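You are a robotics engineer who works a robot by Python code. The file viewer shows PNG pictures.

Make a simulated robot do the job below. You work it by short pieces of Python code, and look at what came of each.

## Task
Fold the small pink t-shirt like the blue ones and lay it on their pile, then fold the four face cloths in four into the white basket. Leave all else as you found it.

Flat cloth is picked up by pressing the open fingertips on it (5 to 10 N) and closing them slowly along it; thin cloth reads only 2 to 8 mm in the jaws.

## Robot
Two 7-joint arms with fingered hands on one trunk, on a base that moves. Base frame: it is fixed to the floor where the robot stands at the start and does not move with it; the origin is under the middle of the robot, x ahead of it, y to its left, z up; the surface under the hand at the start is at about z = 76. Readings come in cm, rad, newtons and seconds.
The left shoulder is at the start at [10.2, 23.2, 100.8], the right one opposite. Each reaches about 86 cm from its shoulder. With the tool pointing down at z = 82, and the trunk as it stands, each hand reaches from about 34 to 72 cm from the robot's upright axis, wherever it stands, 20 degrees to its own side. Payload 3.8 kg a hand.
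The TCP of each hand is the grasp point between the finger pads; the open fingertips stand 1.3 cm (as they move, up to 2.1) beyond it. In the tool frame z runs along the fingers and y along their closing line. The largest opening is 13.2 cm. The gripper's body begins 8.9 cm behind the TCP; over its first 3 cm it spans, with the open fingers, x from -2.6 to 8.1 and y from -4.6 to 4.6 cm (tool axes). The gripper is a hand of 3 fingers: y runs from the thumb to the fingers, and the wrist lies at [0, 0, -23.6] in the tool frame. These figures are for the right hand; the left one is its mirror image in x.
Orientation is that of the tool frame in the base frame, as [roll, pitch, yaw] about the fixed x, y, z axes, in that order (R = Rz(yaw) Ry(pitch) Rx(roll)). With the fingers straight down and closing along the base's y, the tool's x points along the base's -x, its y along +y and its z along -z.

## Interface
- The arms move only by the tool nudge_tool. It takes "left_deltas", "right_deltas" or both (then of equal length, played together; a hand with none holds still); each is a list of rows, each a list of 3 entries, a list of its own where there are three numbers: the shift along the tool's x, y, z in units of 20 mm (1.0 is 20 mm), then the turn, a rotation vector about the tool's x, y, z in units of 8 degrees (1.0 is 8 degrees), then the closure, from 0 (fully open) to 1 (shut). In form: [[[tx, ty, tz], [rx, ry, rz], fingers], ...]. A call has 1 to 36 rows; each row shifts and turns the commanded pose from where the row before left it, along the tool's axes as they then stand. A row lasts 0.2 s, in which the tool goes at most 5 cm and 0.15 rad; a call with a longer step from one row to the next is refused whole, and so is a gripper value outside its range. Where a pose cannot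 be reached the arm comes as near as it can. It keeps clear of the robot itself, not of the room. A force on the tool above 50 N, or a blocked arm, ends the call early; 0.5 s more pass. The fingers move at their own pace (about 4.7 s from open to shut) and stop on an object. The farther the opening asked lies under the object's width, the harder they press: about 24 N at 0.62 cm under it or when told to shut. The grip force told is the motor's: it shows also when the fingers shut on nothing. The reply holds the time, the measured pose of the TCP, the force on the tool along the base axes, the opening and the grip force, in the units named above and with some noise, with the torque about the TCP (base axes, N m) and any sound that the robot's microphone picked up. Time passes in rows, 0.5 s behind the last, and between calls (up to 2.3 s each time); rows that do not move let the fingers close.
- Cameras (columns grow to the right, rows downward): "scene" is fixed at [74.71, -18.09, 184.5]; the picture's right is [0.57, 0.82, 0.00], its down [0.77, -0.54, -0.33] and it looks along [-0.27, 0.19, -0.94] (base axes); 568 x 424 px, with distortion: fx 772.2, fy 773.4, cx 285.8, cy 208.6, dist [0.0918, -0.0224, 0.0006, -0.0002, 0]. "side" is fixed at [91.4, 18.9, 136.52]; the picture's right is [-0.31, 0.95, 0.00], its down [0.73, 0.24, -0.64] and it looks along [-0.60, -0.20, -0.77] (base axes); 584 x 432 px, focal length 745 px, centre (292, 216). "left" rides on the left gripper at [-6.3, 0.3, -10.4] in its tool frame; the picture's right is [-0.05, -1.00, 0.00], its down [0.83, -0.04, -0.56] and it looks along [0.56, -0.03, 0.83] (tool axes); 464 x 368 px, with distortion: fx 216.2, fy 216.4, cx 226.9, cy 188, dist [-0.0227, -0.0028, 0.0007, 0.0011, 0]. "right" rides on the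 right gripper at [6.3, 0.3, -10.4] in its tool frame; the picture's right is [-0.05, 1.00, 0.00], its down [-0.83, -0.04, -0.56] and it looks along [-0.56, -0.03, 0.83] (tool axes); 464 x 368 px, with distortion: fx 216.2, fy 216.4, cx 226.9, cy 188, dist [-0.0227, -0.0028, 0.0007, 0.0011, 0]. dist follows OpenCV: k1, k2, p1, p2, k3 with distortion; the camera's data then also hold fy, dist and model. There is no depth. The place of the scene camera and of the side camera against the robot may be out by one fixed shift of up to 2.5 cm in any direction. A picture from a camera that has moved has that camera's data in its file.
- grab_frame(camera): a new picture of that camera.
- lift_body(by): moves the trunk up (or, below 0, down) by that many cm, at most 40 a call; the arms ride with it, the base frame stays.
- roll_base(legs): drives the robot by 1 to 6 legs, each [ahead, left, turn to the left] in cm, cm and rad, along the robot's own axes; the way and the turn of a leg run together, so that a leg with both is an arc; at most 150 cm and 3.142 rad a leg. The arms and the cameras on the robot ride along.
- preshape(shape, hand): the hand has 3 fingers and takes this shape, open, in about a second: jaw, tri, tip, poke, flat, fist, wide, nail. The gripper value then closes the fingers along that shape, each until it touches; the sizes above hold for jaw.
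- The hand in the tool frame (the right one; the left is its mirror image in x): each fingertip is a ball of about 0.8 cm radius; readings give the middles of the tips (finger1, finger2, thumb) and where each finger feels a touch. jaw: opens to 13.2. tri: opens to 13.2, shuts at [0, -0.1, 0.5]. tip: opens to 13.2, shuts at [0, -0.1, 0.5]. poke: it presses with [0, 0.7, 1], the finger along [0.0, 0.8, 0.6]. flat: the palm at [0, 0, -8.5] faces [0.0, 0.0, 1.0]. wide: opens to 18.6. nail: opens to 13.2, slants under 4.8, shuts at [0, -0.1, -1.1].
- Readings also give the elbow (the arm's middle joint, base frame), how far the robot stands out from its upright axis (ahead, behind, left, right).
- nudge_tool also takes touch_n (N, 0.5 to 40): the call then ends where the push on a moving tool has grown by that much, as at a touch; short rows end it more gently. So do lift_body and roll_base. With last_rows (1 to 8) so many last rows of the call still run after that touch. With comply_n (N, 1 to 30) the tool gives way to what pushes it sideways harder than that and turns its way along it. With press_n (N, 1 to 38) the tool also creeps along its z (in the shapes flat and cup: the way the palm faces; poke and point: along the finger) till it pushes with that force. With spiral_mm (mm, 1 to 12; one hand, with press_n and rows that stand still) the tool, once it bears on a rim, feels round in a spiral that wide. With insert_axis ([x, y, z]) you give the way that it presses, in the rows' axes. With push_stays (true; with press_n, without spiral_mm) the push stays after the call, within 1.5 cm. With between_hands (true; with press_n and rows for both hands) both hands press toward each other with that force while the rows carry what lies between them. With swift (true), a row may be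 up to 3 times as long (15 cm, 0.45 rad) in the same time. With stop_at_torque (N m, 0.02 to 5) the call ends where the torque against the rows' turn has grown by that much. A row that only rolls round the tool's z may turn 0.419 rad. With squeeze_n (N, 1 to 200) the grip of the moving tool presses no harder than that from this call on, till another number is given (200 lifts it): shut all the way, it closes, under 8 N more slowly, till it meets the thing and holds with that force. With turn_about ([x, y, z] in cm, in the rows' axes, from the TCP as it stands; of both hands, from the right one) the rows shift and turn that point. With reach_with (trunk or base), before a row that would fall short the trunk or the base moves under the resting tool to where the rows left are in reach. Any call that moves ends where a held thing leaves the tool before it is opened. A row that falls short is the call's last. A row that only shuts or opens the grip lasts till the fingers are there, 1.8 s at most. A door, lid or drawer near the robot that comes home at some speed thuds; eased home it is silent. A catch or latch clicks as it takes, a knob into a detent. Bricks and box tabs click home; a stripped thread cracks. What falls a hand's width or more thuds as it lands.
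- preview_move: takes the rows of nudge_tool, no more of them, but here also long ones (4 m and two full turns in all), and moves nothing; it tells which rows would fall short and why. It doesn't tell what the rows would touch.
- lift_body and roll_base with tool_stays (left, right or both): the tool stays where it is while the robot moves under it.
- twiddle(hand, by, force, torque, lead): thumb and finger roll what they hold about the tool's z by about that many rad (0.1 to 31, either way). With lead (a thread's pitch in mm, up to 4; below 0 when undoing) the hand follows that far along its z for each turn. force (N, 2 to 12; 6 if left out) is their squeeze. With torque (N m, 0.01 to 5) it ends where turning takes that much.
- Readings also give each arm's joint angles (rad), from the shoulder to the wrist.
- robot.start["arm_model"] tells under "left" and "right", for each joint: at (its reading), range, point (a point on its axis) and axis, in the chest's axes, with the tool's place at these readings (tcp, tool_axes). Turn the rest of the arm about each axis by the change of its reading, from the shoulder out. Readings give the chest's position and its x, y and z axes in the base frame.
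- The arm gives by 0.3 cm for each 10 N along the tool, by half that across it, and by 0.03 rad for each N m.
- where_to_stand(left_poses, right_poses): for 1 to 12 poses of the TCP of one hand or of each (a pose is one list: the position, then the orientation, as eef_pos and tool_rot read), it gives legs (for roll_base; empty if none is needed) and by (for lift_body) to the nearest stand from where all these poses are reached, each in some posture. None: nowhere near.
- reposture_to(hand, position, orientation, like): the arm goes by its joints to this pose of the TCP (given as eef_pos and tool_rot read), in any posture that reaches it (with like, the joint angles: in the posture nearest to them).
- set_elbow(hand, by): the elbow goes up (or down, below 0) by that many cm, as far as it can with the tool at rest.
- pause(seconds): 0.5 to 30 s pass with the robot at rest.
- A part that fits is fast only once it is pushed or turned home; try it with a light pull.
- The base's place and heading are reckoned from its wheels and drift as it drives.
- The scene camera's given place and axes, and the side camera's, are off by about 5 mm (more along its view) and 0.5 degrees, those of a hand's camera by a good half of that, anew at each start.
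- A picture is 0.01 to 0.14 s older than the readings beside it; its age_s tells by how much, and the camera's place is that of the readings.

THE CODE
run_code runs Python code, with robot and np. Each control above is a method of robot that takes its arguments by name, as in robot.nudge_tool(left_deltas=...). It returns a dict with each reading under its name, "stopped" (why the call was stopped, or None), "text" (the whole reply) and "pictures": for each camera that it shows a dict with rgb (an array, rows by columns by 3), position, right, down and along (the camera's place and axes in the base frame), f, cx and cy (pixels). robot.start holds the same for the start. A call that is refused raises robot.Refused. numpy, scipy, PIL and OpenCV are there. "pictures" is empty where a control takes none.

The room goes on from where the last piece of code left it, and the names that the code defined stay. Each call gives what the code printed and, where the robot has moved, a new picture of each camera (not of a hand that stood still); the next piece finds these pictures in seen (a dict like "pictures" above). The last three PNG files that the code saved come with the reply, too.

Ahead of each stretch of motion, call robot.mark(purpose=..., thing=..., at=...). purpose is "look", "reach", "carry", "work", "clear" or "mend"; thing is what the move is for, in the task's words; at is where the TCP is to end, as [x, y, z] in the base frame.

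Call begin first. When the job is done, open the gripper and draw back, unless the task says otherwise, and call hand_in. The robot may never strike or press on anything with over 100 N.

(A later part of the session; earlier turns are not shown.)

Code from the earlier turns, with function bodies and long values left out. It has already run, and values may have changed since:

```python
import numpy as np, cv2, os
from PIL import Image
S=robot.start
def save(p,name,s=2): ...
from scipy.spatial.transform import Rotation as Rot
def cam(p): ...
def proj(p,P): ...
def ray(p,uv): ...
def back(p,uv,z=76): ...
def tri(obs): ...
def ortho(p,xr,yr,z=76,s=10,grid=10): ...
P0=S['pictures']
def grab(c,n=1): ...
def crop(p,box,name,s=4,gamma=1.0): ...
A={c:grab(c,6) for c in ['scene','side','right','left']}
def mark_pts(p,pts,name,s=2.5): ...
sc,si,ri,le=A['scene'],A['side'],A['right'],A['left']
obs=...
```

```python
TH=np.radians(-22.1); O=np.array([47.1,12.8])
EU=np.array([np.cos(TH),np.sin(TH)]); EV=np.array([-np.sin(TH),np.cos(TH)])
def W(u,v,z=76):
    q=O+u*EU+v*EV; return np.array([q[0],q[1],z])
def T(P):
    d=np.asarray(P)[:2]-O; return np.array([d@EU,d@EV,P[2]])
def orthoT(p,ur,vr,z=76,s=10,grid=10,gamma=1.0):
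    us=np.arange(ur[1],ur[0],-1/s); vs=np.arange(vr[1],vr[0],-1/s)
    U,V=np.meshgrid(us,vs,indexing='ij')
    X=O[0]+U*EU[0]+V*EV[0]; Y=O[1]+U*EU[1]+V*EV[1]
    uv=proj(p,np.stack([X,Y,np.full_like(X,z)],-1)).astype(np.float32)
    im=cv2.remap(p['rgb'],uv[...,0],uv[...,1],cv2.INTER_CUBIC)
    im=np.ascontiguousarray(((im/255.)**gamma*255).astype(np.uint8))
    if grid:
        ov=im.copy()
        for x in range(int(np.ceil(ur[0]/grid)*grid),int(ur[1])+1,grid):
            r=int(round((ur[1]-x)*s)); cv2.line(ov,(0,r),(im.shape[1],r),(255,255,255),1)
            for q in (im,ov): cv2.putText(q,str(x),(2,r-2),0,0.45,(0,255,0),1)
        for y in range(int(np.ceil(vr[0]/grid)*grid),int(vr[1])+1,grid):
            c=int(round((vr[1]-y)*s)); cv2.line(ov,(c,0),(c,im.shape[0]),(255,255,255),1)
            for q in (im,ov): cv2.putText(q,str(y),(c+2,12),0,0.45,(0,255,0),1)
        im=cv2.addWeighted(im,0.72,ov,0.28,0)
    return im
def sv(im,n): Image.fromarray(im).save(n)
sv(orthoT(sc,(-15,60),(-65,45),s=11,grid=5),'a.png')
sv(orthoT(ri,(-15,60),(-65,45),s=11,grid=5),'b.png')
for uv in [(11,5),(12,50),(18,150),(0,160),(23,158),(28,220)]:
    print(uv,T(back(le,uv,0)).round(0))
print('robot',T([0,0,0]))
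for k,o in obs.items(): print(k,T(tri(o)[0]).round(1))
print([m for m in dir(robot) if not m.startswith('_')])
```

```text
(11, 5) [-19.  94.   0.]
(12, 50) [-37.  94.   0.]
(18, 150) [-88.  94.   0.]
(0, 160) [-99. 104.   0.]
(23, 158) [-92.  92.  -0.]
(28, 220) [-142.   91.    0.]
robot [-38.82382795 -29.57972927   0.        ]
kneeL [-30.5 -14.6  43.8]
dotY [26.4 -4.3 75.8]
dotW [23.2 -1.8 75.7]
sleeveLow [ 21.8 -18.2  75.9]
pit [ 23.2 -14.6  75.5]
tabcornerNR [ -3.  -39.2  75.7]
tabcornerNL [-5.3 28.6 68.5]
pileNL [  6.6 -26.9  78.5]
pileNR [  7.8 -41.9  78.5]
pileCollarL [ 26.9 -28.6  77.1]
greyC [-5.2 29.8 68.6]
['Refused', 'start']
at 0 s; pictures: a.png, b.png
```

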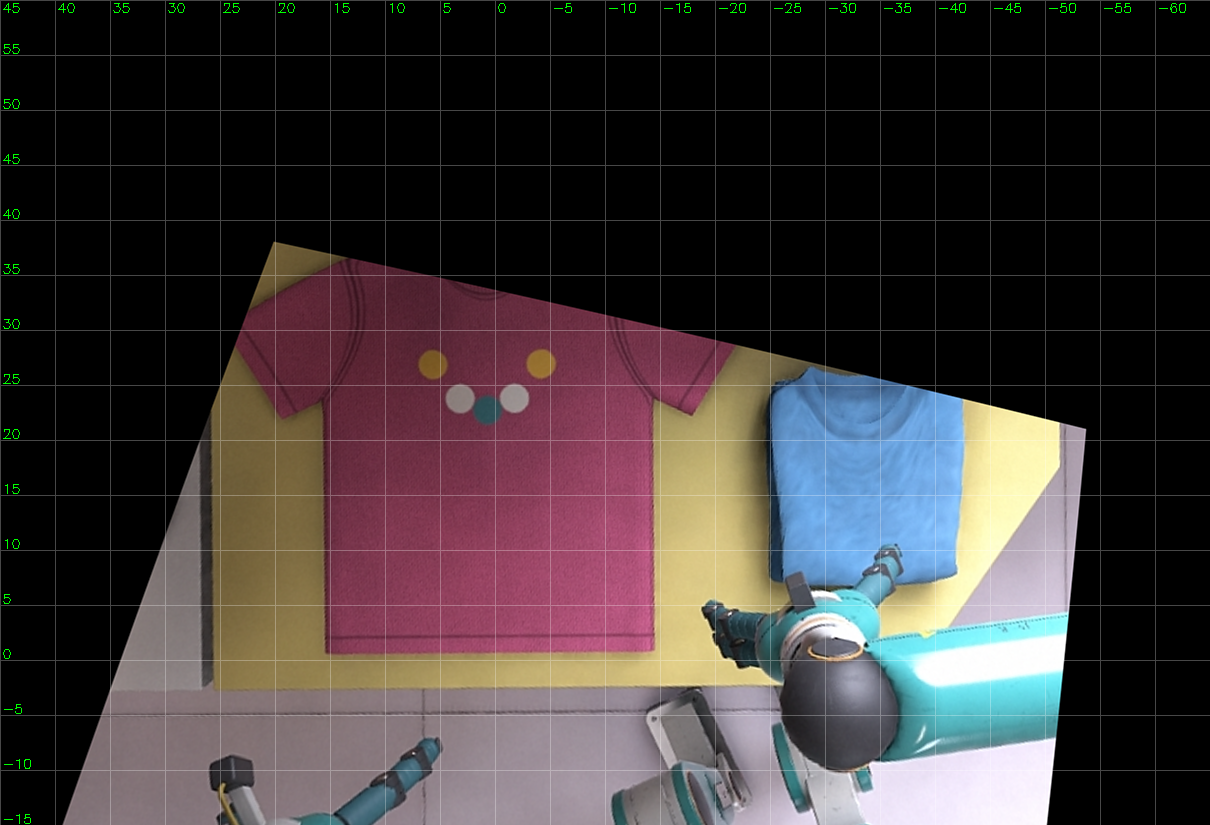

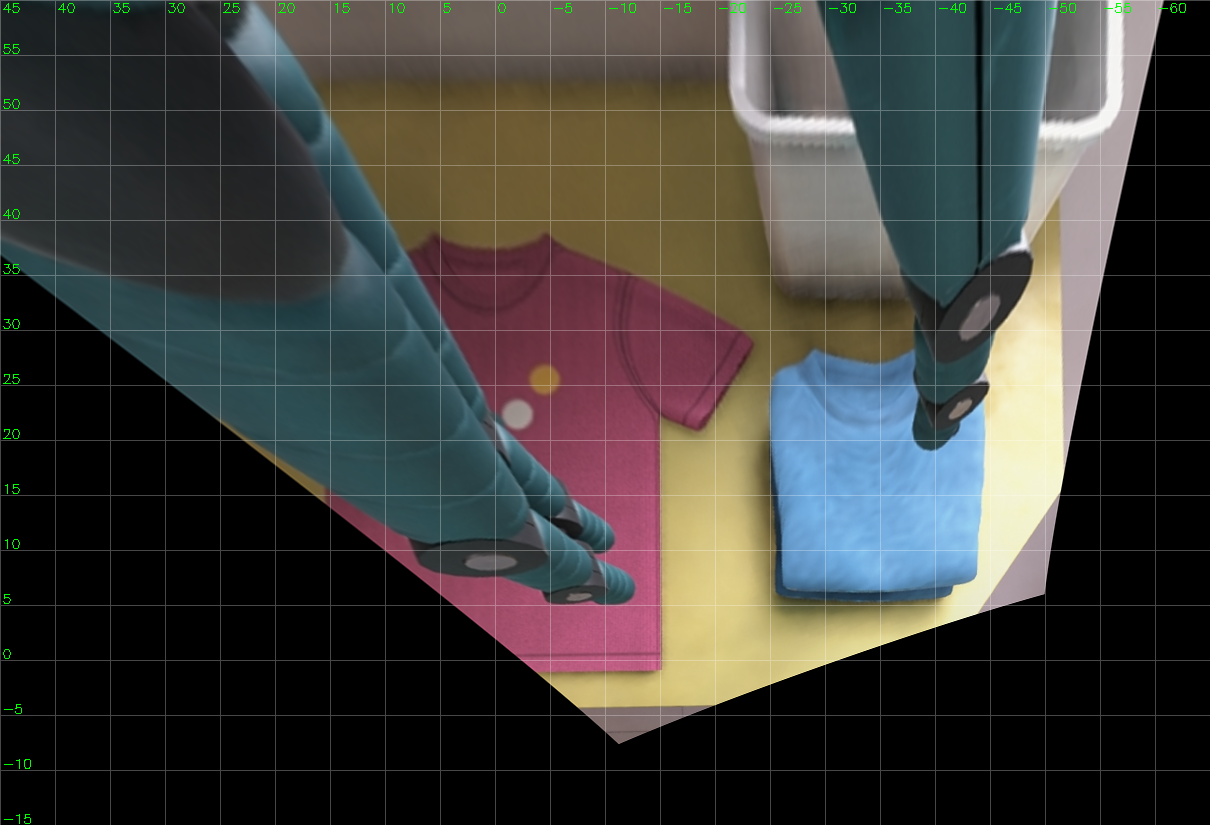

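```python
R0=np.diag([-1.,1,-1])
def Rz(a): return Rot.from_euler('z',a).as_matrix()
def ori(yaw=0,lean=0,leandir=0):
    """tool down; yaw (deg) about vertical rel. to table frame; wrist leans by `lean` deg toward table direction leandir (0=+u, 90=+v)"""
    a=TH+np.radians(leandir); ax=np.array([-np.sin(a),np.cos(a),0])
    return Rot.from_rotvec(ax*np.radians(lean)).as_matrix()@Rz(TH+np.radians(yaw))@R0
ST=dict(S)
def pose(h,st=None):
    st=st or ST
    return np.array(st[h+'_eef_pos'],float),Rot.from_euler('xyz',st[h+'_tool_rot']).as_matrix()
def torows(p,R,wps):
    rows=[]
    for q,Q,c in wps:
        t=R.T@(np.asarray(q)-p)/2.0; r=Rot.from_matrix(R.T@Q).as_rotvec()/np.radians(8)
        rows.append([[float(x) for x in t],[float(x) for x in r],float(c)]); p=np.asarray(q); R=Q
    return rows
def hyp(stand):
    """map from world poses at a hypothetical stand (u,v,heading deg) to the present stand"""
    b=W(stand[0],stand[1],0); h=TH+np.radians(stand[2])
    x,y,a=ST['robot x, y, heading']; M=Rz(a-h)
    return lambda p,R:(M@(p-b)+np.array([x,y,0]),M@R)
def prev(L=None,Rr=None,stand=None):
    kw={}
    for h,w in (('left',L),('right',Rr)):
        if w is None: continue
        if stand is not None:
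            f=hyp(stand); w=[(*f(p,R),c) for p,R,c in w]
        kw[h+'_deltas']=torows(*pose(h),w)
    r=robot.preview_move(**kw); return r
for su in (-27,-30,-33):
    L=[(W(1.5,12,90),ori(),.7),(W(1.5,12,77.5),ori(),.7),(W(3,12,100),ori(),1),(W(3,12,119),ori(),1),(W(20,12,101),ori(),1),(W(39,12,79),ori(),1),(W(39,12,78),ori(0,20,0),1)]
    Rr=[(W(T(p)[0],-12,p[2]),R,c) for p,R,c in L]
    r=prev(L,Rr,(su,0,0)); print(su,r['text'])
print(r.keys())
```

```text
-27 left hand would fall short: row 2, 3, 4, 5, 7 (row 2: joint 4, 6 at its end (1 is at the shoulder); short by 10.5 cm and 0.0 rad; no clear posture reaches the last pose from here; it does with the base 10.0 cm ahead and 0.0 to the left; it does with the tool turned by [0.0, -0.524, 0.0] rad about the base axes; with reach_with the robot looks for a place from which the rows are in reach)
right hand would fall short: row 2, 3, 4, 5, 7 (row 2: joint 4, 6 at its end (1 is at the shoulder); short by 10.5 cm and 0.0 rad; no clear posture reaches the last pose from here; it does with the base 10.0 cm ahead and 0.0 to the left; it does with the tool turned by [0.349, -0.367, -0.122] rad about the base axes; with reach_with the robot looks for a place from which the rows are in reach)
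left fingertips at the last pose, as now bent (base frame): [[67.1, 19.3, 77.1], [64.9, 19.3, 77.9], [66.0, 4.4, 77.6]]
right fingertips at the last pose, as now bent (base frame): [[64.8, -4.7, 77.9], [67.1, -4.7, 77.1], [65.9, -19.6, 77.6]]
-30 left hand would fall short: row 2, 4, 5, 7 (row 2: joint 4, 6 at its end (1 is at the shoulder); short by 1.9 cm and 0.0 rad; no clear posture reaches the last pose from here; it does with the base 10.0 cm ahead and 0.0 to the left and the trunk moved by -15.0; it does with the tool turned by [0.0, -0.524, 0.0] rad about the base axes; with reach_with the robot looks for a place from which the rows are in reach)
right hand would fall short: row 2, 4, 5, 7 (row 2: joint 4, 6 at its end (1 is at the shoulder); short by 2.3 cm and 0.017 rad; no clear posture reaches the last pose from here; it does with the base 10.0 cm ahead and 0.0 to the left; it does with the tool turned by [0.0, -0.524, 0.0] rad about the base axes; with reach_with the robot looks for a place from which the rows are in reach)
left fingertips at the last pose, as now bent (base frame): [[70.1, 19.3, 77.1], [67.9, 19.3, 77.9], [69.0, 4.4, 77.6]]
right fingertips at the last pose, as now bent (base frame): [[67.8, -4.7, 77.9], [70.1, -4.7, 77.1], [68.9, -19.6, 77.6]]
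-33 left hand would fall short: row 4, 5, 6, 7 (row 4: joint 1, 6 at its end (1 is at the shoulder); short by 4.4 cm and 0.0 rad; no clear posture reaches the last pose from here; it does with the base 20.0 cm ahead and 0.0 to the left; with reach_with the robot looks for a place from which the rows are in reach)
right hand would fall short: row 4, 5, 6, 7 (row 4: joint 1, 6 at its end (1 is at the shoulder); short by 4.3 cm and 0.0 rad; no clear posture reaches the last pose from here; it does with the base 20.0 cm ahead and 0.0 to the left; with reach_with the robot looks for a place from which the rows are in reach)
left fingertips at the last pose, as now bent (base frame): [[73.1, 19.3, 77.1], [70.9, 19.3, 77.9], [72.0, 4.4, 77.6]]
right fingertips at the last pose, as now bent (base frame): [[70.8, -4.7, 77.9], [73.1, -4.7, 77.1], [71.9, -19.6, 77.6]]
dict_keys(['stopped', 'text', 'left hand would fall short', 'right hand would fall short', 'left fingertips at the last pose, as now bent (base frame)', 'right fingertips at the last pose, as now bent (base frame)', 'pictures'])
at 0 s; pictures: scene, side
```

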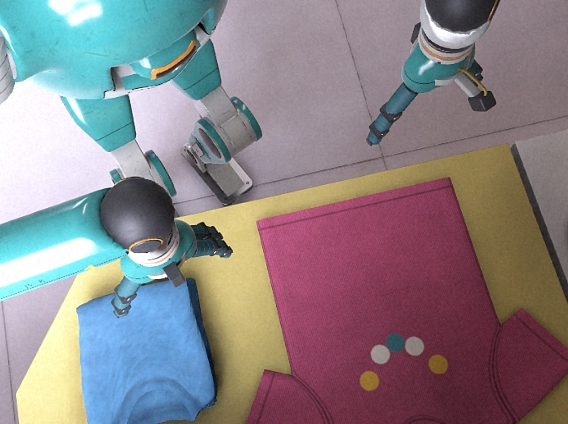

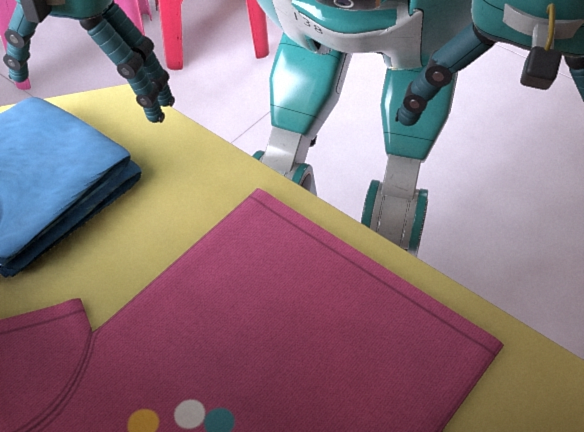

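```python
from scipy.optimize import least_squares
AM=S['arm_model']
def fk(h,q,full=False):
    m=AM[h]; R=np.eye(3); t=np.zeros(3); pts=[]
    for i in range(7):
        a=np.array(m['axis'][i]); a=a/np.linalg.norm(a); p=np.array(m['point'][i])
        pts.append(R@p+t)
        Ri=Rot.from_rotvec(a*(q[i]-m['at'][i])).as_matrix()
        t=R@(p-Ri@p)+t; R=R@Ri
    P=R@np.array(m['tcp'])+t; Q=R@np.array(m['tool_axes']).T
    return (P,Q,np.array(pts)) if full else (P,Q)
def chest(st=None):
    st=st or ST
    return np.array(st['chest position'],float),np.array(st['chest axes'],float).T
for h in ('left','right'):
    c,C=chest(); P,Q,pts=fk(h,S[h+'_joint angles'],True); print((C@P+c).round(1),(C@Q).round(2).tolist(),(pts@C.T+c).round(1).tolist())
def wts(L=None,Rr=None,stand=None):
    kw={}
    for h,w in (('left',L),('right',Rr)):
        if w is None: continue
        if stand is not None:
            f=hyp(stand); w=[(*f(x[0],x[1]),) for x in w]
        kw[h+'_poses']=[[*map(float,x[0]),*map(float,Rot.from_matrix(x[1]).as_euler('xyz'))] for x in w]
    return robot.where_to_stand(**kw)
for ln in (0,20,35):
    L=[(W(1.5,12,77.5),ori(),.7),(W(4,12,119),ori(0,ln,180),1),(W(20,12,101),ori(0,ln,180),1),(W(39,12,79),ori(0,ln/2,180),1)]
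    Rr=[(W(T(p)[0],-12,p[2]),R,c) for p,R,c in L]
    r=wts(L,Rr,(-32,0,0)); print(ln,r['text'])
r=wts(L,Rr); print(r)
```

```text
[46.7 21.2 96.7] [[-1.0, -0.0, 0.01], [-0.0, 1.0, -0.0], [-0.01, -0.0, -1.0]] [[7.3, 17.4, 98.2], [10.1, 23.2, 100.8], [15.3, 30.3, 104.8], [29.3, 45.0, 115.0], [36.3, 38.4, 117.7], [46.6, 21.2, 120.4], [46.6, 21.2, 114.9]]
[ 45.1 -16.4  89.8] [[-1.0, -0.0, 0.0], [-0.0, 1.0, 0.01], [-0.0, 0.01, -1.0]] [[7.3, -17.4, 98.2], [10.4, -23.3, 100.0], [16.9, -30.1, 102.3], [33.9, -43.9, 108.5], [39.2, -35.8, 110.8], [45.1, -16.6, 113.5], [45.1, -16.6, 108.0]]
0 legs: [[22.5, 30.0, 0.0], [0.0, 0.0, -0.524]]
by: 10.0
20 legs: [[22.5, 30.0, 0.0], [0.0, 0.0, -0.524]]
by: 10.0
35 legs: [[7.5, 15.0, 0.0], [0.0, 0.0, -0.262]]
by: 10.0
{'stopped': None, 'text': 'legs: [[22.5, -7.5, 0.0]]\nby: 10.0', 'legs': [[22.5, -7.5, 0.0]], 'by': 10.0, 'pictures': {}}
at 0 s; pictures: scene, side
```

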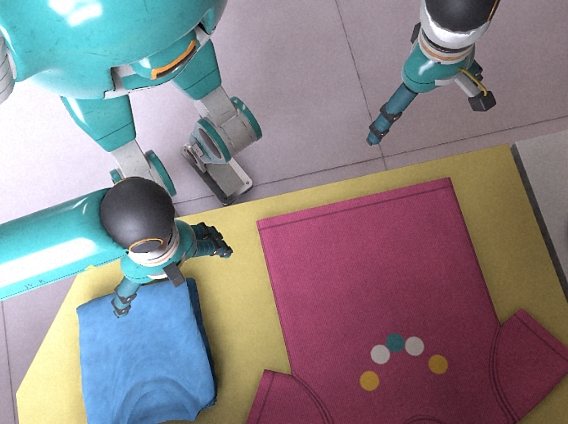

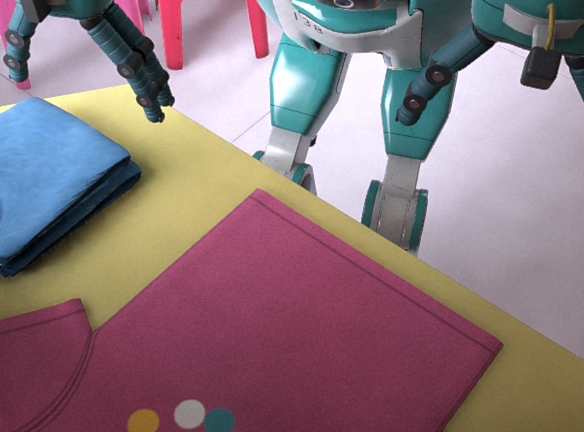

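```python
def D12(u,back_=0):
    def o(l):  # l>0 wrist leans left
        M=ori(0,abs(l),90 if l>0 else -90)
        if back_: M=ori(0,back_*abs(l)/35,180)@ori().T@M
        return M
    return [(W(u,-8,86),ori(),.7),(W(u,-8,77.7),ori(),.7),(W(u,-6,91),o(-10),1),(W(u,-12,85),o(-30),1),(W(u,-18,78.7),o(-35),1),(W(u,-21,85),o(-25),.8),
            (W(u,-4.3,84),ori(),.7),(W(u,-4.3,77.7),ori(),.7),(W(u,-10,87),o(0),1),(W(u,-17,89),o(15),1),(W(u,-11,85),o(30),1),(W(u,-6.8,78.7),o(35),1),(W(u,-4,85),o(25),.8)]
import re
def short(r):
    return [ (h[0],str(r.get(h+' hand would fall short'))[:110]) for h in ('left','right')]
for stand in [(-30,-28,28),(-30,-22,28),(-30,-22,38),(-29,-16,30),(-32,-18,38),(-32,-12,35),(-29,-26,15)]:
    r=prev(D12(2.2),D12(34.6,15),stand); print(stand,short(r))
```

```text
(-30, -28, 28) [('l', 'None'), ('r', 'row 12, 13 (row 12: the arm is stretched; short by 3.1 cm and 0.035 rad; no clear posture reaches the last pos')]
(-30, -22, 28) [('l', 'None'), ('r', 'None')]
(-30, -22, 38) [('l', 'row 5, 6 (row 5: the arm would meet the other arm; short by 0.7 cm and 0.0 rad; another posture of the arm rea'), ('r', 'None')]
(-29, -16, 30) [('l', 'row 5, 6 (row 5: the arm would meet the other arm; short by 2.7 cm and 0.035 rad; another posture of the arm r'), ('r', 'None')]
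(-32, -18, 38) [('l', 'row 5, 6 (row 5: the arm would meet the other arm; short by 2.3 cm and 0.017 rad; another posture of the arm r'), ('r', 'None')]
(-32, -12, 35) [('l', 'row 5, 6 (row 5: the arm would meet the other arm; short by 6.0 cm and 0.052 rad; another posture of the arm r'), ('r', 'None')]
(-29, -26, 15) [('l', 'None'), ('r', 'row 7, 8, 11, 12, 13 (row 7: the arm is stretched; short by 1.1 cm and 0.035 rad; no clear posture reaches the')]
at 0 s; pictures: scene, side
```

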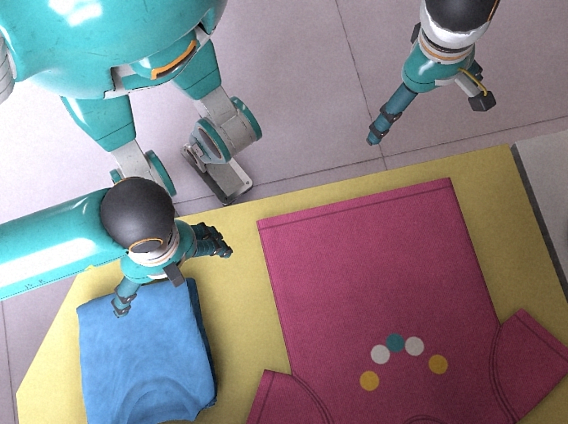

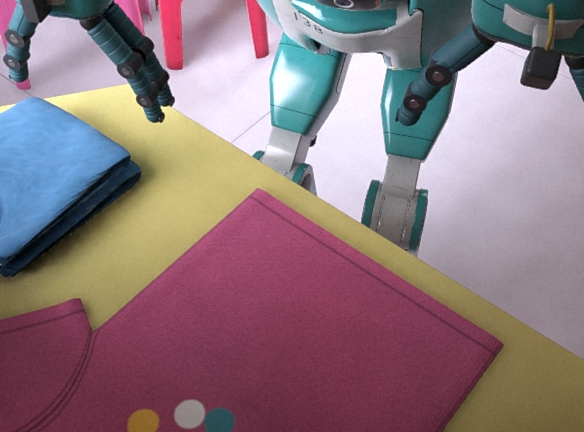

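```python
def D12(u,back_=0):
    def o(l):
        M=ori(0,abs(l),90 if l>0 else -90)
        if back_: M=ori(0,back_*max(l,0)/30,180)@ori().T@M
        return M
    return [(W(u,-8,86),ori(),.7),(W(u,-8,77.7),ori(),.7),(W(u,0.5,91),o(-10),1),(W(u,-6,85),o(-25),1),(W(u,-11.7,78.7),o(-30),1),(W(u,-12,85),o(-15),.8),
            (W(u,2,84),ori(),.7),(W(u,2,77.7),ori(),.7),(W(u,-4,87),o(0),1),(W(u,-11,89),o(15),1),(W(u,-5,85),o(30),1),(W(u,-0.5,78.7),o(30),1),(W(u,2,85),o(20),.8)]
stand=(-30,-16,28)
r=prev(D12(2.2),D12(34.6,15),stand); print(short(r))
def upd(r):
    ST.update({k:v for k,v in r.items() if k not in('pictures','text')}); return r
def brief(r):
    out=['stopped: %s t=%s'%(r.get('stopped'),r.get('t'))]
    for h in('left','right'):
        if h+'_eef_pos' in r:
            out.append('%s T%s F%s open %s grip %s'%(h[0],T(r[h+'_eef_pos']).round(2),r.get(h+'_wrist_force'),r.get(h+'_opening'),r.get(h+'_grip_force')))
    print('\n'.join(out))
def leg_to(stand):
    x,y,a=ST['robot x, y, heading']; b=W(stand[0],stand[1],0); th=TH+np.radians(stand[2])-a
    d=(Rz(-a)@(b-np.array([x,y,0])))[:2]
    if abs(th)>1e-4:
        V=np.array([[np.sin(th),-(1-np.cos(th))],[1-np.cos(th),np.sin(th)]])/th; d=np.linalg.solve(V,d)
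    return [float(d[0]),float(d[1]),float(th)]
def where():
    x,y,a=ST['robot x, y, heading']; return (*T([x,y,0])[:2].round(1),round(np.degrees(a-TH),1))
if all(s[1]=='None' for s in short(r)):
    robot.mark(purpose='reach',thing='small pink t-shirt',at=list(map(float,W(34.6,-8,77.7))))
    lg=leg_to(stand); print(lg)
    r=upd(robot.roll_base(legs=[lg])); print(r['text']); print(where())
```

```text
[('l', 'None'), ('r', 'None')]
[13.59079942056117, 8.468038698730961, 0.10597442586766542]
t: 1.7
left_eef_pos: [57.49, 35.36, 96.71]
left_tool_rot: [-3.14, 0.005, -3.033]
left_wrist_force: [0.0, 0.0, -0.1]
left_ft_torque: [-0.01, 0.0, 0.0]
left_opening: 13.2
left_grip_force: 0.1
left_shape: jaw
left_fingertips: [[-1.17, 7.4, 0.49], [1.17, 7.4, 0.53], [0.02, -7.5, 0.35]]
left_joint angles: [2.637, 1.407, -1.581, 1.878, -1.07, 1.7, -0.541]
left_elbow: [37.49, 57.12, 114.99]
right_eef_pos: [59.84, -2.24, 89.81]
right_tool_rot: [3.133, 0.0, -3.03]
right_wrist_force: [0.2, -0.2, -0.1]
right_ft_torque: [0.02, 0.02, 0.01]
right_opening: 13.2
right_grip_force: 0.1
right_shape: jaw
right_fingertips: [[1.2, 7.45, 0.54], [-1.21, 7.37, 0.48], [0.06, -7.51, 0.4]]
right_joint angles: [2.229, 1.297, -1.204, 2.03, 1.916, -1.695, -0.298]
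right_elbow: [51.59, -30.79, 108.5]
trunk travel left (down, up): [-29.1, 19.1]
robot x, y, heading: [12.83, 9.27, 0.117]
stands out: [55.0, 29.0, 52.0, 50.0]
chest position: [18.9, 9.85, 99.34]
chest axes: [[0.8331, 0.0897, -0.5459], [-0.1072, 0.9942, -0.0003], [0.5427, 0.0588, 0.8379]]
(np.float64(-30.4), np.float64(-16.2), np.float64(28.8))
at 2 s; pictures: scene, right, left, side
```

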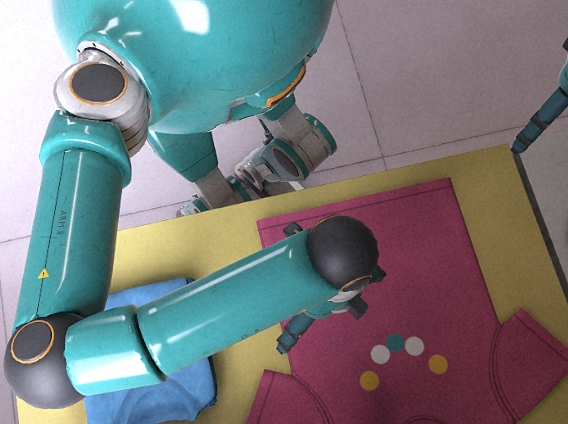

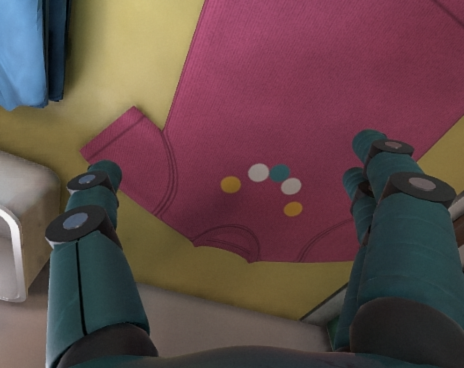

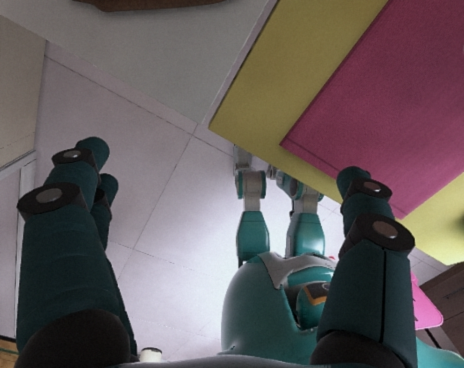

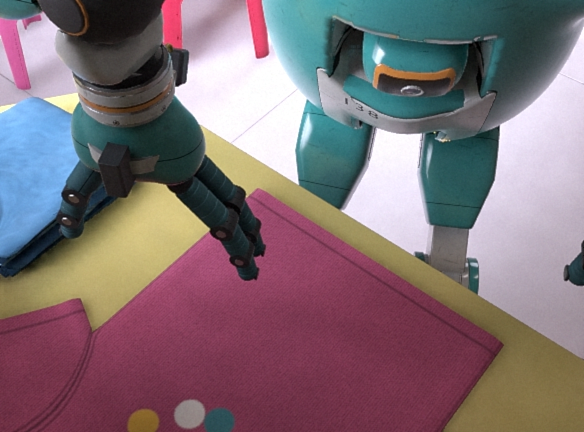

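```python
B={c:grab(c,4) for c in ['scene','side','right','left']}
sv(orthoT(B['right'],(-10,60),(-45,50),s=12,grid=5,gamma=.7),'a.png')
sv(orthoT(B['left'],(-15,35),(-30,80),s=11,grid=5,gamma=.7),'b.png')
crop(B['right'],(0,100,464,368),'c.png',3,0.7)
```

```text
at 2 s; pictures: a.png, b.png, c.png
```

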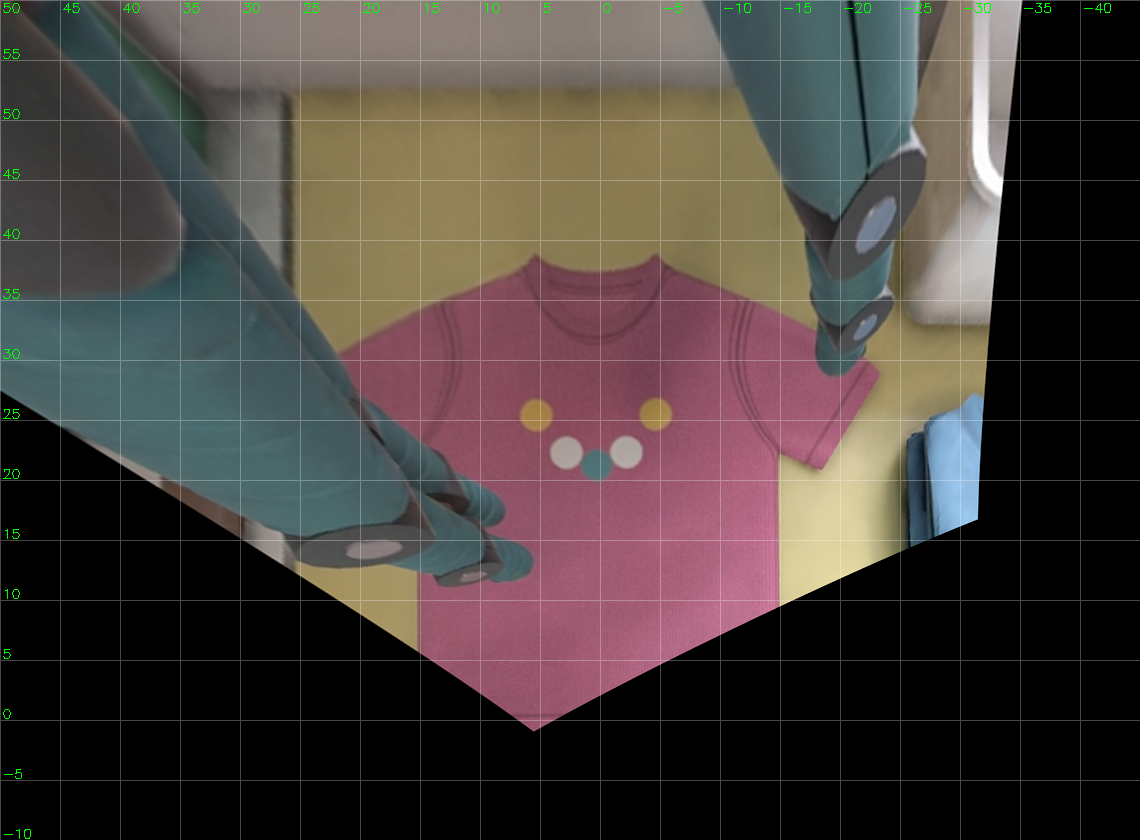

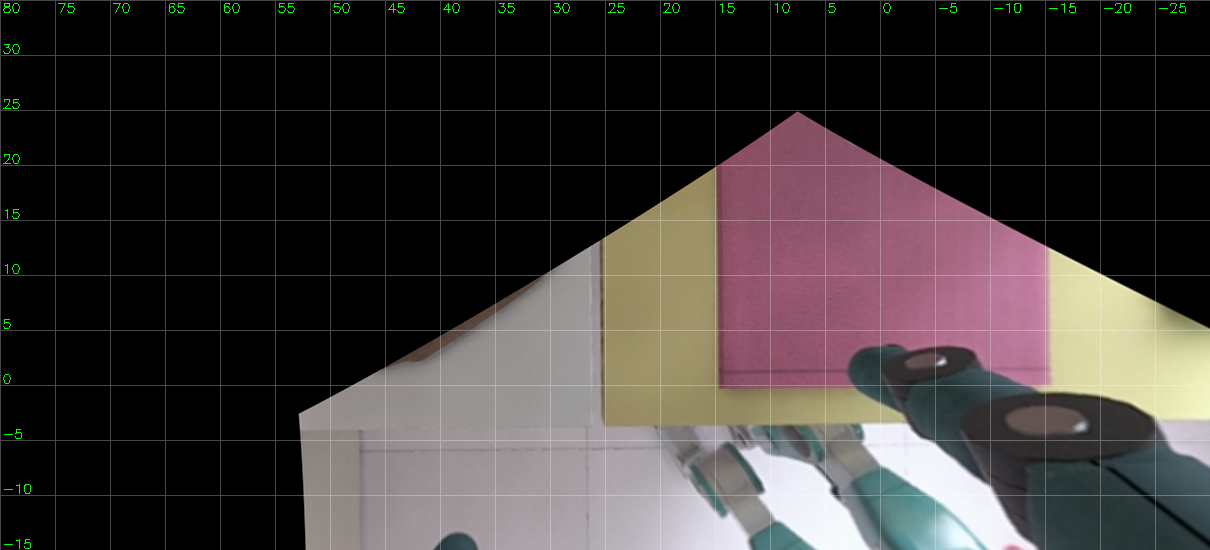

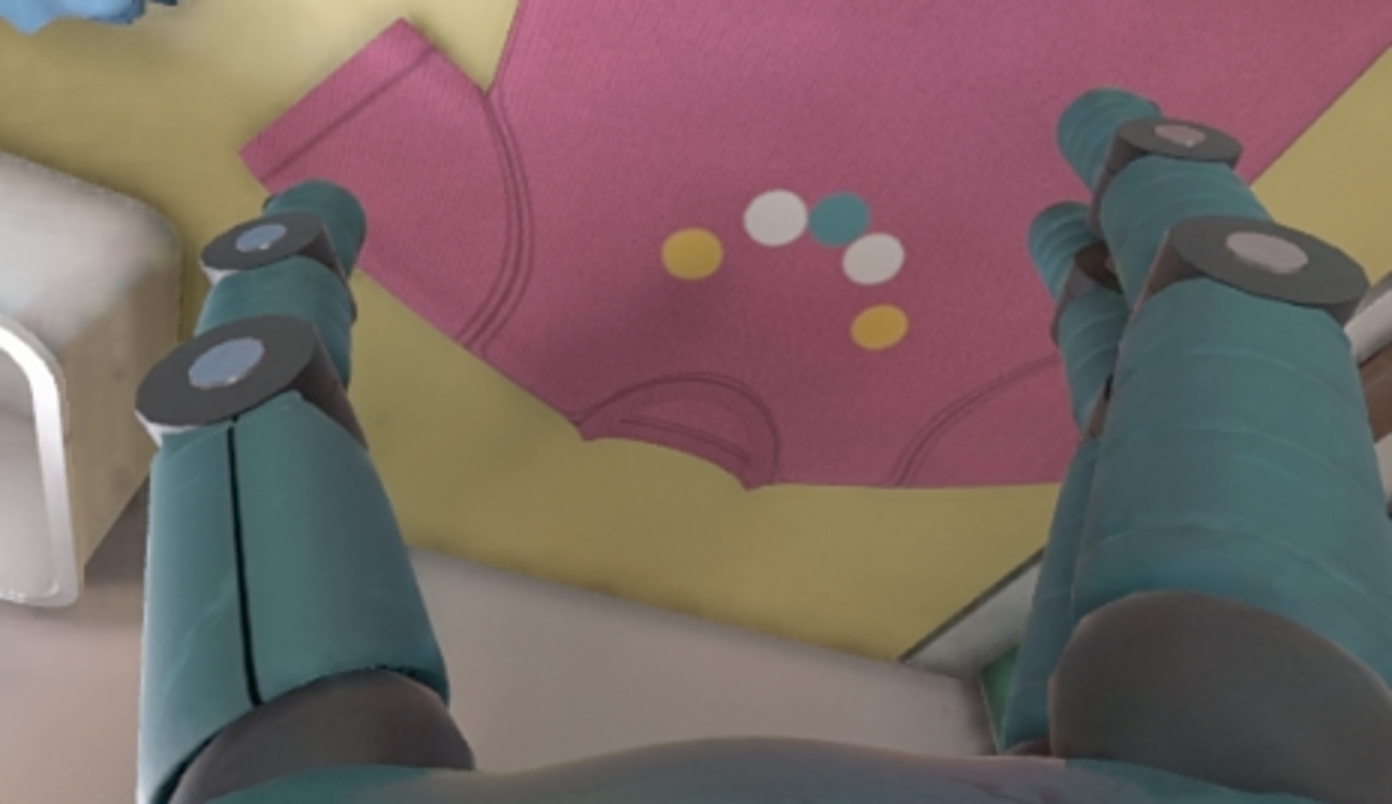

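```python
from scipy.interpolate import CubicSpline, PchipInterpolator
from scipy.spatial.transform import Slerp
CL={'left':0.0,'right':0.0}
def path(h,vias,n,ts=None,ease=True,start=None):
    p0,R0_=start or pose(h)
    Ps=np.array([p0]+[v[0] for v in vias]); Rs=Rot.from_matrix(np.array([R0_]+[v[1] for v in vias])); Cs=[CL[h]]+[v[2] for v in vias]
    if ts is None:
        d=np.linalg.norm(np.diff(Ps,axis=0),axis=1)+10*np.array([(Rs[i].inv()*Rs[i+1]).magnitude() for i in range(len(vias))])+1e-3
        t=np.r_[0,np.cumsum(d)]/d.sum()
    else: t=np.r_[0,ts]
    s=np.arange(1,n+1)/n
    if ease: s=0.35*s+0.65*(0.5-0.5*np.cos(np.pi*s))
    s=np.clip(s,0,1); t[-1]=1
    P=PchipInterpolator(t,Ps)(s); Q=Slerp(t,Rs)(s).as_matrix(); C=np.interp(s,t,Cs)
    return [(P[i],Q[i],float(C[i])) for i in range(n)]
def run(L=None,Rr=None,check=True,quiet=False,**kw):
    a={}
    for h,w in (('left',L),('right',Rr)):
        if w is not None: a[h+'_deltas']=torows(*pose(h),w)
    if check:
        r=robot.preview_move(**a)
        bad=[(h,r.get(h+' hand would fall short')) for h in('left','right') if r.get(h+' hand would fall short')]
        if bad: print('NOT RUN',bad); raise RuntimeError('short')
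    r=upd(robot.nudge_tool(**a,**kw))
    for h,w in (('left',L),('right',Rr)):
        if w is not None: CL[h]=w[-1][2]
    if not quiet: brief(r)
    return r
def mk(purpose,thing,at): robot.mark(purpose=purpose,thing=thing,at=[float(x) for x in at])
SH='small pink t-shirt'
mk('reach',SH,W(34.2,-7.9,77.8))
L=path('left',[(W(2.0,-4,87),ori(5),.68),(W(2.0,-8.5,80.5),ori(),.68)],18)
Rr=path('right',[(W(32.5,-8,86),ori(5),.68),(W(34.2,-7.9,80.5),ori(),.68)],18)
r=run(L,Rr); print(r['left_fingertips'],r['right_fingertips'])
```

```text
stopped: None t=5.8
l T[ 1.96 -8.53 80.54] F[0.0, 0.2, 0.1] open 4.16 grip 0.0
r T[34.21 -7.93 80.5 ] F[-0.2, 0.0, 0.1] open 4.22 grip 0.1
[[-1.26, 2.89, 0.45], [1.22, 2.97, 0.5], [-0.07, -2.99, 0.43]] [[1.18, 2.9, 0.55], [-1.24, 2.92, 0.53], [-0.09, -3.02, 0.43]]
at 6 s; pictures: scene, right, left, side
```

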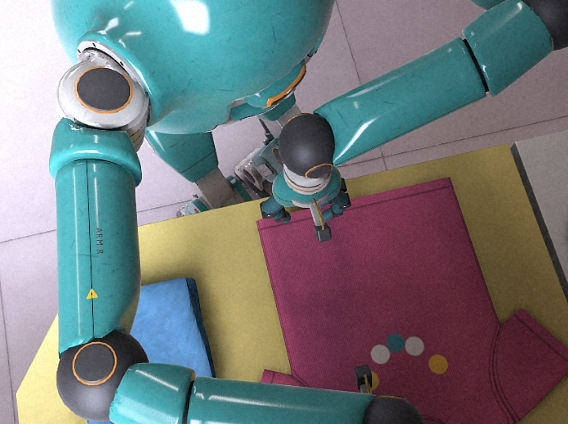

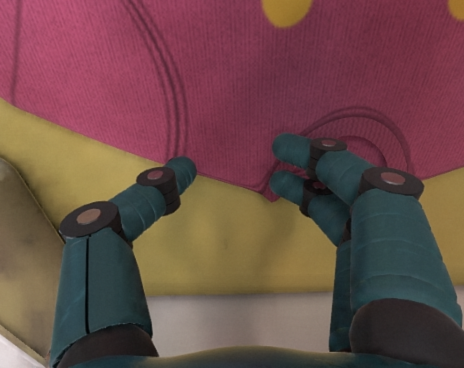

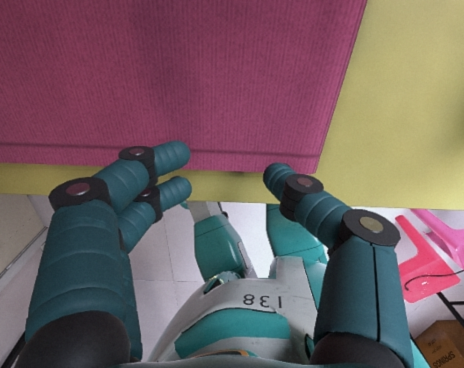

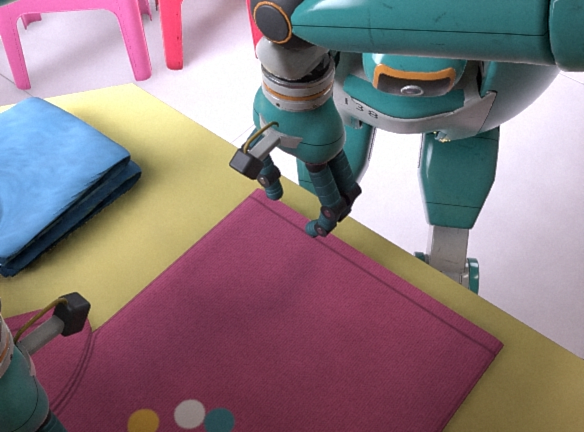

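```python
def tips(h):
    p,R=pose(h); return np.array([p+R@np.array(t) for t in ST[h+'_fingertips']])
def landing(h,p,half=12,z=76,s=30,gamma=.8):
    c=T(pose(h)[0]); ur=(round(c[0])-half,round(c[0])+half); vr=(round(c[1])-half,round(c[1])+half)
    im=orthoT(p,ur,vr,z=z,s=s,grid=2,gamma=gamma)
    for t in tips(h):
        q=T(t); cv2.circle(im,(int((vr[1]-q[1])*s),int((ur[1]-q[0])*s)),int(.8*s),(0,255,255),2)
    return im
def tipov(h,p,s=2):
    im=cv2.resize(p['rgb'],None,fx=s,fy=s,interpolation=cv2.INTER_CUBIC)
    for t in tips(h):
        q=proj(p,t); d=(t-p['position'])@p['along']; cv2.circle(im,(int((q[0]+.5)*s),int((q[1]+.5)*s)),int(.8*p['f']/d*s),(255,255,0),1)
    return im
sv(np.hstack([landing('left',seen['left']),landing('right',seen['right'])]),'a.png')
sv(np.hstack([tipov('left',seen['left'],4)[400:1000,500:1300],tipov('right',seen['right'],4)[400:1000,500:1300]]),'b.png')
sv(tipov('left',seen['side'],4)[500:1100,900:1600],'c.png')
```

```text
at 6 s; pictures: a.png, b.png, c.png
```

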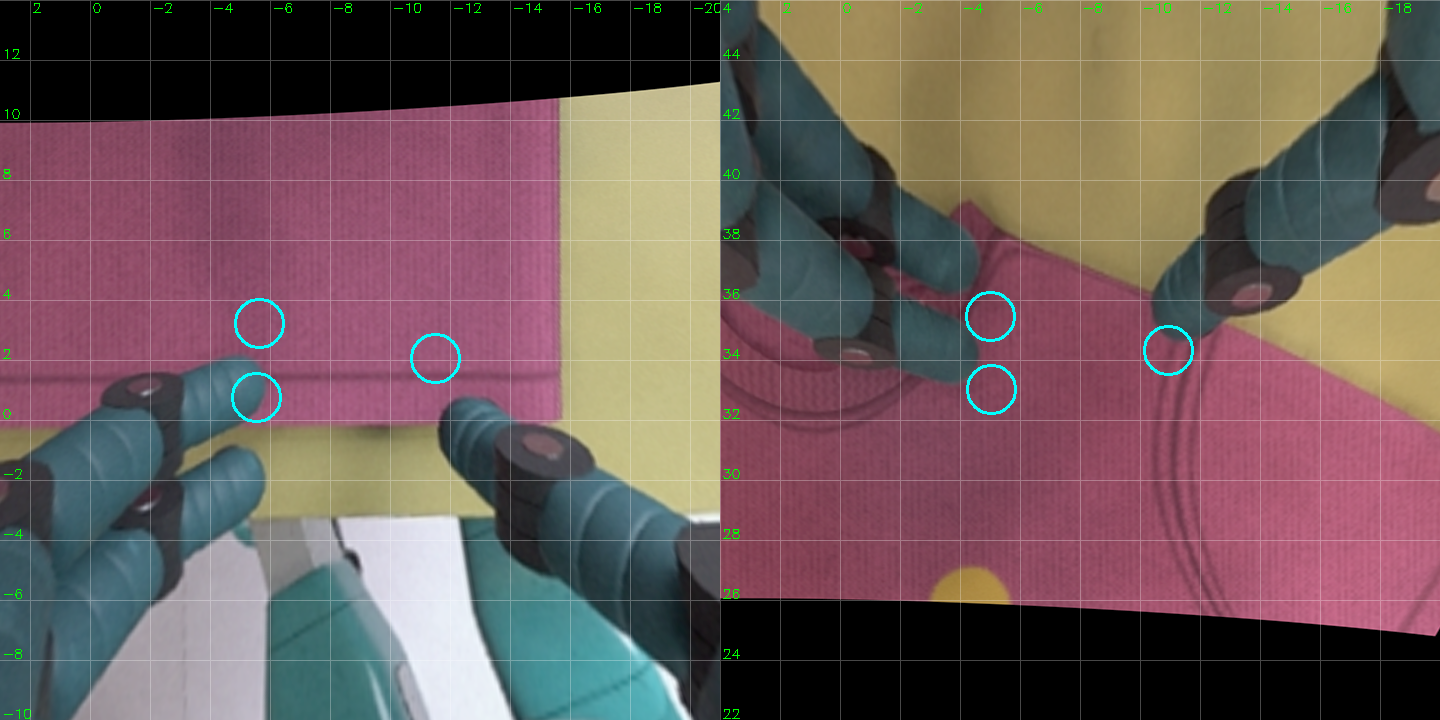

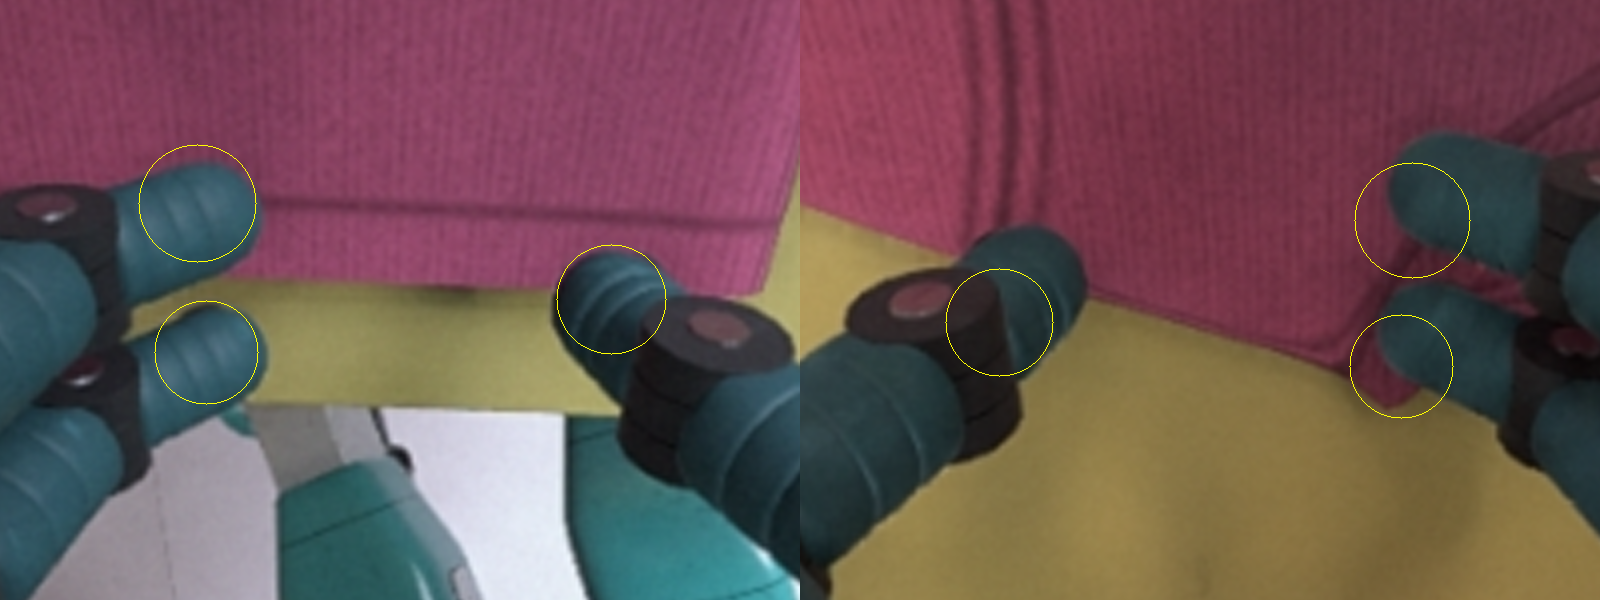

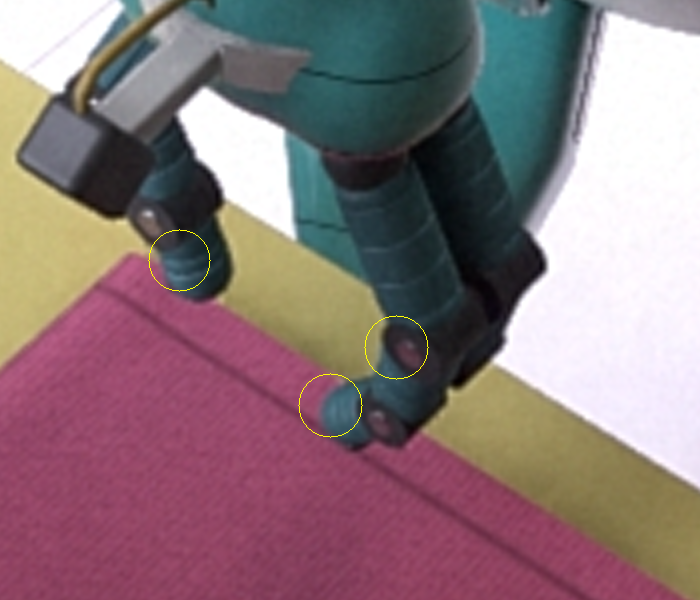

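```python
CORR={'right':(-0.46,0.43,0),'left':(-0.08,-0.06,0)}
def fix(p,c):
    p=dict(p)
    if c in CORR:
        a=CORR[c]; p['position']=np.array(p['position'])+a[0]*np.array(p['right'])+a[1]*np.array(p['down'])+a[2]*np.array(p['along'])
    return p
def G(c,n=2): return fix(grab(c,n),c)
def hold(w,n,c=None):
    p,R,c0=w[-1]; c=c0 if c is None else c
    return w+[(p,R,c0+(c-c0)*(i+1)/n) for i in range(n)]
L=hold(path('left',[(W(2.0,-8.65,78.9),ori(),.68)],2,ease=False),6)
Rr=hold(path('right',[(W(34.4,-7.9,78.9),ori(),.68)],2,ease=False),6)
r=run(L,Rr,press_n=7); print(r['text'])
```

```text
stopped: None t=7.9
l T[ 1.96 -8.64 77.64] F[0.2, 0.4, 8.2] open 4.16 grip 0.0
r T[34.39 -7.79 77.39] F[0.3, -0.4, 6.5] open 4.22 grip 0.0
t: 7.9
left_eef_pos: [45.67, 4.06, 77.64]
left_tool_rot: [3.136, 0.004, 2.749]
left_wrist_force: [0.2, 0.4, 8.2]
left_mean force: [0.05, 0.24, 3.71]
left_ft_torque: [0.18, -0.05, 0.01]
left_opening: 4.16
left_grip_force: 0.0
left_shape: jaw
left_fingertips: [[-1.26, 2.89, 0.45], [1.22, 2.97, 0.5], [-0.07, -2.99, 0.43]]
left_joint angles: [2.525, 0.471, -1.641, 2.005, -1.316, 1.18, -0.086]
left_elbow: [51.19, 31.33, 111.99]
right_eef_pos: [76.03, -7.35, 77.39]
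right_tool_rot: [3.135, 0.002, 2.751]
right_wrist_force: [0.3, -0.4, 6.5]
right_mean force: [0.2, -0.29, 3.16]
right_ft_torque: [0.09, -0.04, -0.02]
right_opening: 4.22
right_grip_force: 0.0
right_shape: jaw
right_fingertips: [[1.18, 2.9, 0.55], [-1.24, 2.92, 0.53], [-0.09, -3.02, 0.43]]
right_joint angles: [2.004, 1.15, -1.339, 1.457, 1.66, -1.518, -0.312]
right_elbow: [54.49, -28.21, 102.12]
left joints allow a turn about the tool's z of: [2.967, -3.316]
right joints allow a turn about the tool's z of: [3.316, -2.618]
trunk travel left (down, up): [-29.1, 19.1]
robot x, y, heading: [12.87, 9.29, 0.117]
stands out: [66.0, 29.0, 30.0, 49.0]
chest position: [18.8, 9.83, 99.39]
chest axes: [[0.834, 0.0899, -0.5444], [-0.1073, 0.9942, -0.0002], [0.5412, 0.0586, 0.8388]]
at 8 s; pictures: scene, right, left, side
```

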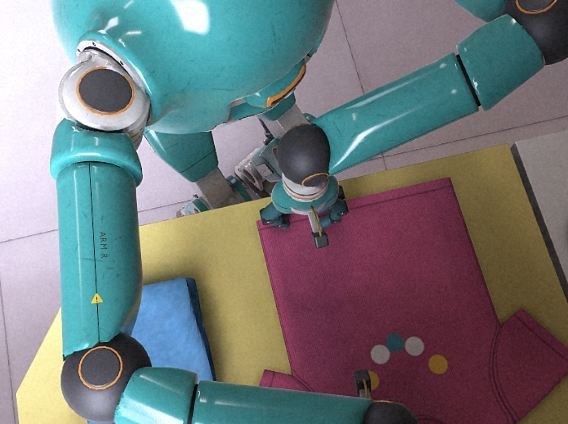

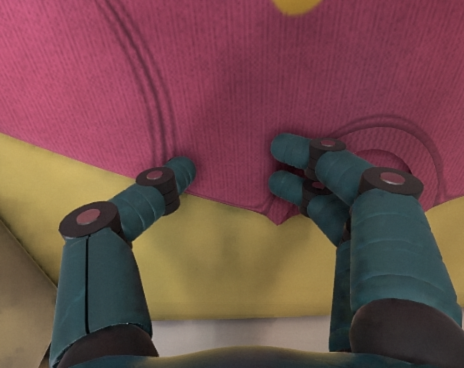

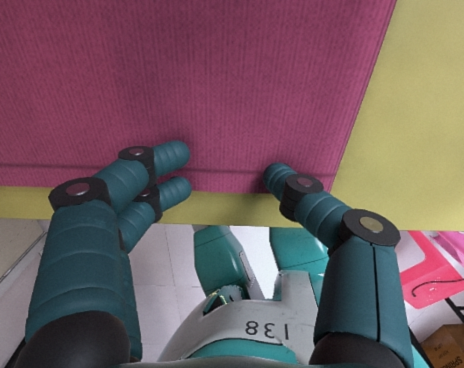

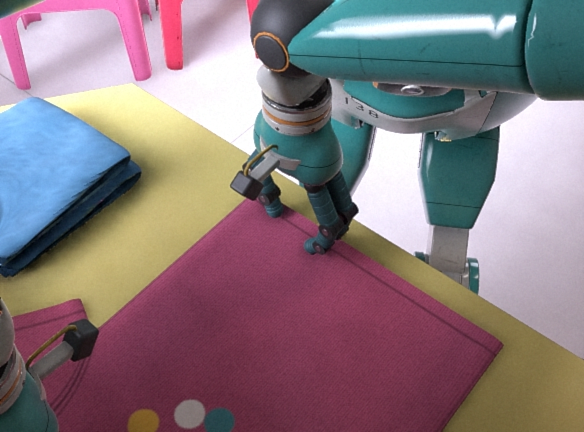

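```python
def still(h,n,c):
    p,R=pose(h); c0=CL[h]; return [(p,R,c0+(c-c0)*(i+1)/n) for i in range(n)]
mk('work',SH,W(34.4,0,91))
r=run(hold(still('left',9,1),2),hold(still('right',9,1),2),press_n=7); print(r['text'])
```

```text
stopped: None t=13.0
l T[ 1.99 -8.62 77.45] F[0.9, 0.9, 7.3] open 0.61 grip 24.0
r T[34.34 -7.76 77.15] F[-0.1, 1.3, 5.6] open 0.77 grip 24.0
t: 13.0
left_eef_pos: [45.7, 4.07, 77.45]
left_tool_rot: [-3.141, 0.003, 2.751]
left_wrist_force: [0.9, 0.9, 7.3]
left_mean force: [0.43, 0.07, 6.53]
left_ft_torque: [0.0, -0.01, 0.01]
left_opening: 0.61
left_grip_force: 24.0
left_shape: jaw
left_fingertips: [[-1.23, 0.67, 0.34], [1.16, 0.66, 0.32], [0.06, -0.73, 0.17]]
left_joint angles: [2.519, 0.473, -1.641, 2.007, -1.323, 1.178, -0.086]
left_elbow: [51.3, 31.4, 111.8]
right_eef_pos: [76.0, -7.31, 77.15]
right_tool_rot: [3.138, 0.002, 2.751]
right_wrist_force: [-0.1, 1.3, 5.6]
right_mean force: [-0.07, 0.42, 6.57]
right_ft_torque: [0.07, -0.01, -0.01]
right_opening: 0.77
right_grip_force: 24.0
right_shape: jaw
right_fingertips: [[1.17, 0.64, 0.32], [-1.24, 0.57, 0.32], [0.05, -0.65, 0.14]]
right_joint angles: [1.998, 1.148, -1.335, 1.456, 1.655, -1.518, -0.312]
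right_elbow: [54.49, -28.19, 101.92]
left joints allow a turn about the tool's z of: [2.967, -3.316]
right joints allow a turn about the tool's z of: [3.316, -2.618]
trunk travel left (down, up): [-29.1, 19.1]
robot x, y, heading: [12.87, 9.3, 0.117]
stands out: [66.0, 29.0, 30.0, 49.0]
chest position: [18.81, 9.85, 99.38]
chest axes: [[0.834, 0.0898, -0.5445], [-0.1073, 0.9942, -0.0004], [0.5413, 0.0588, 0.8388]]
at 13 s; pictures: scene, right, left, side
```

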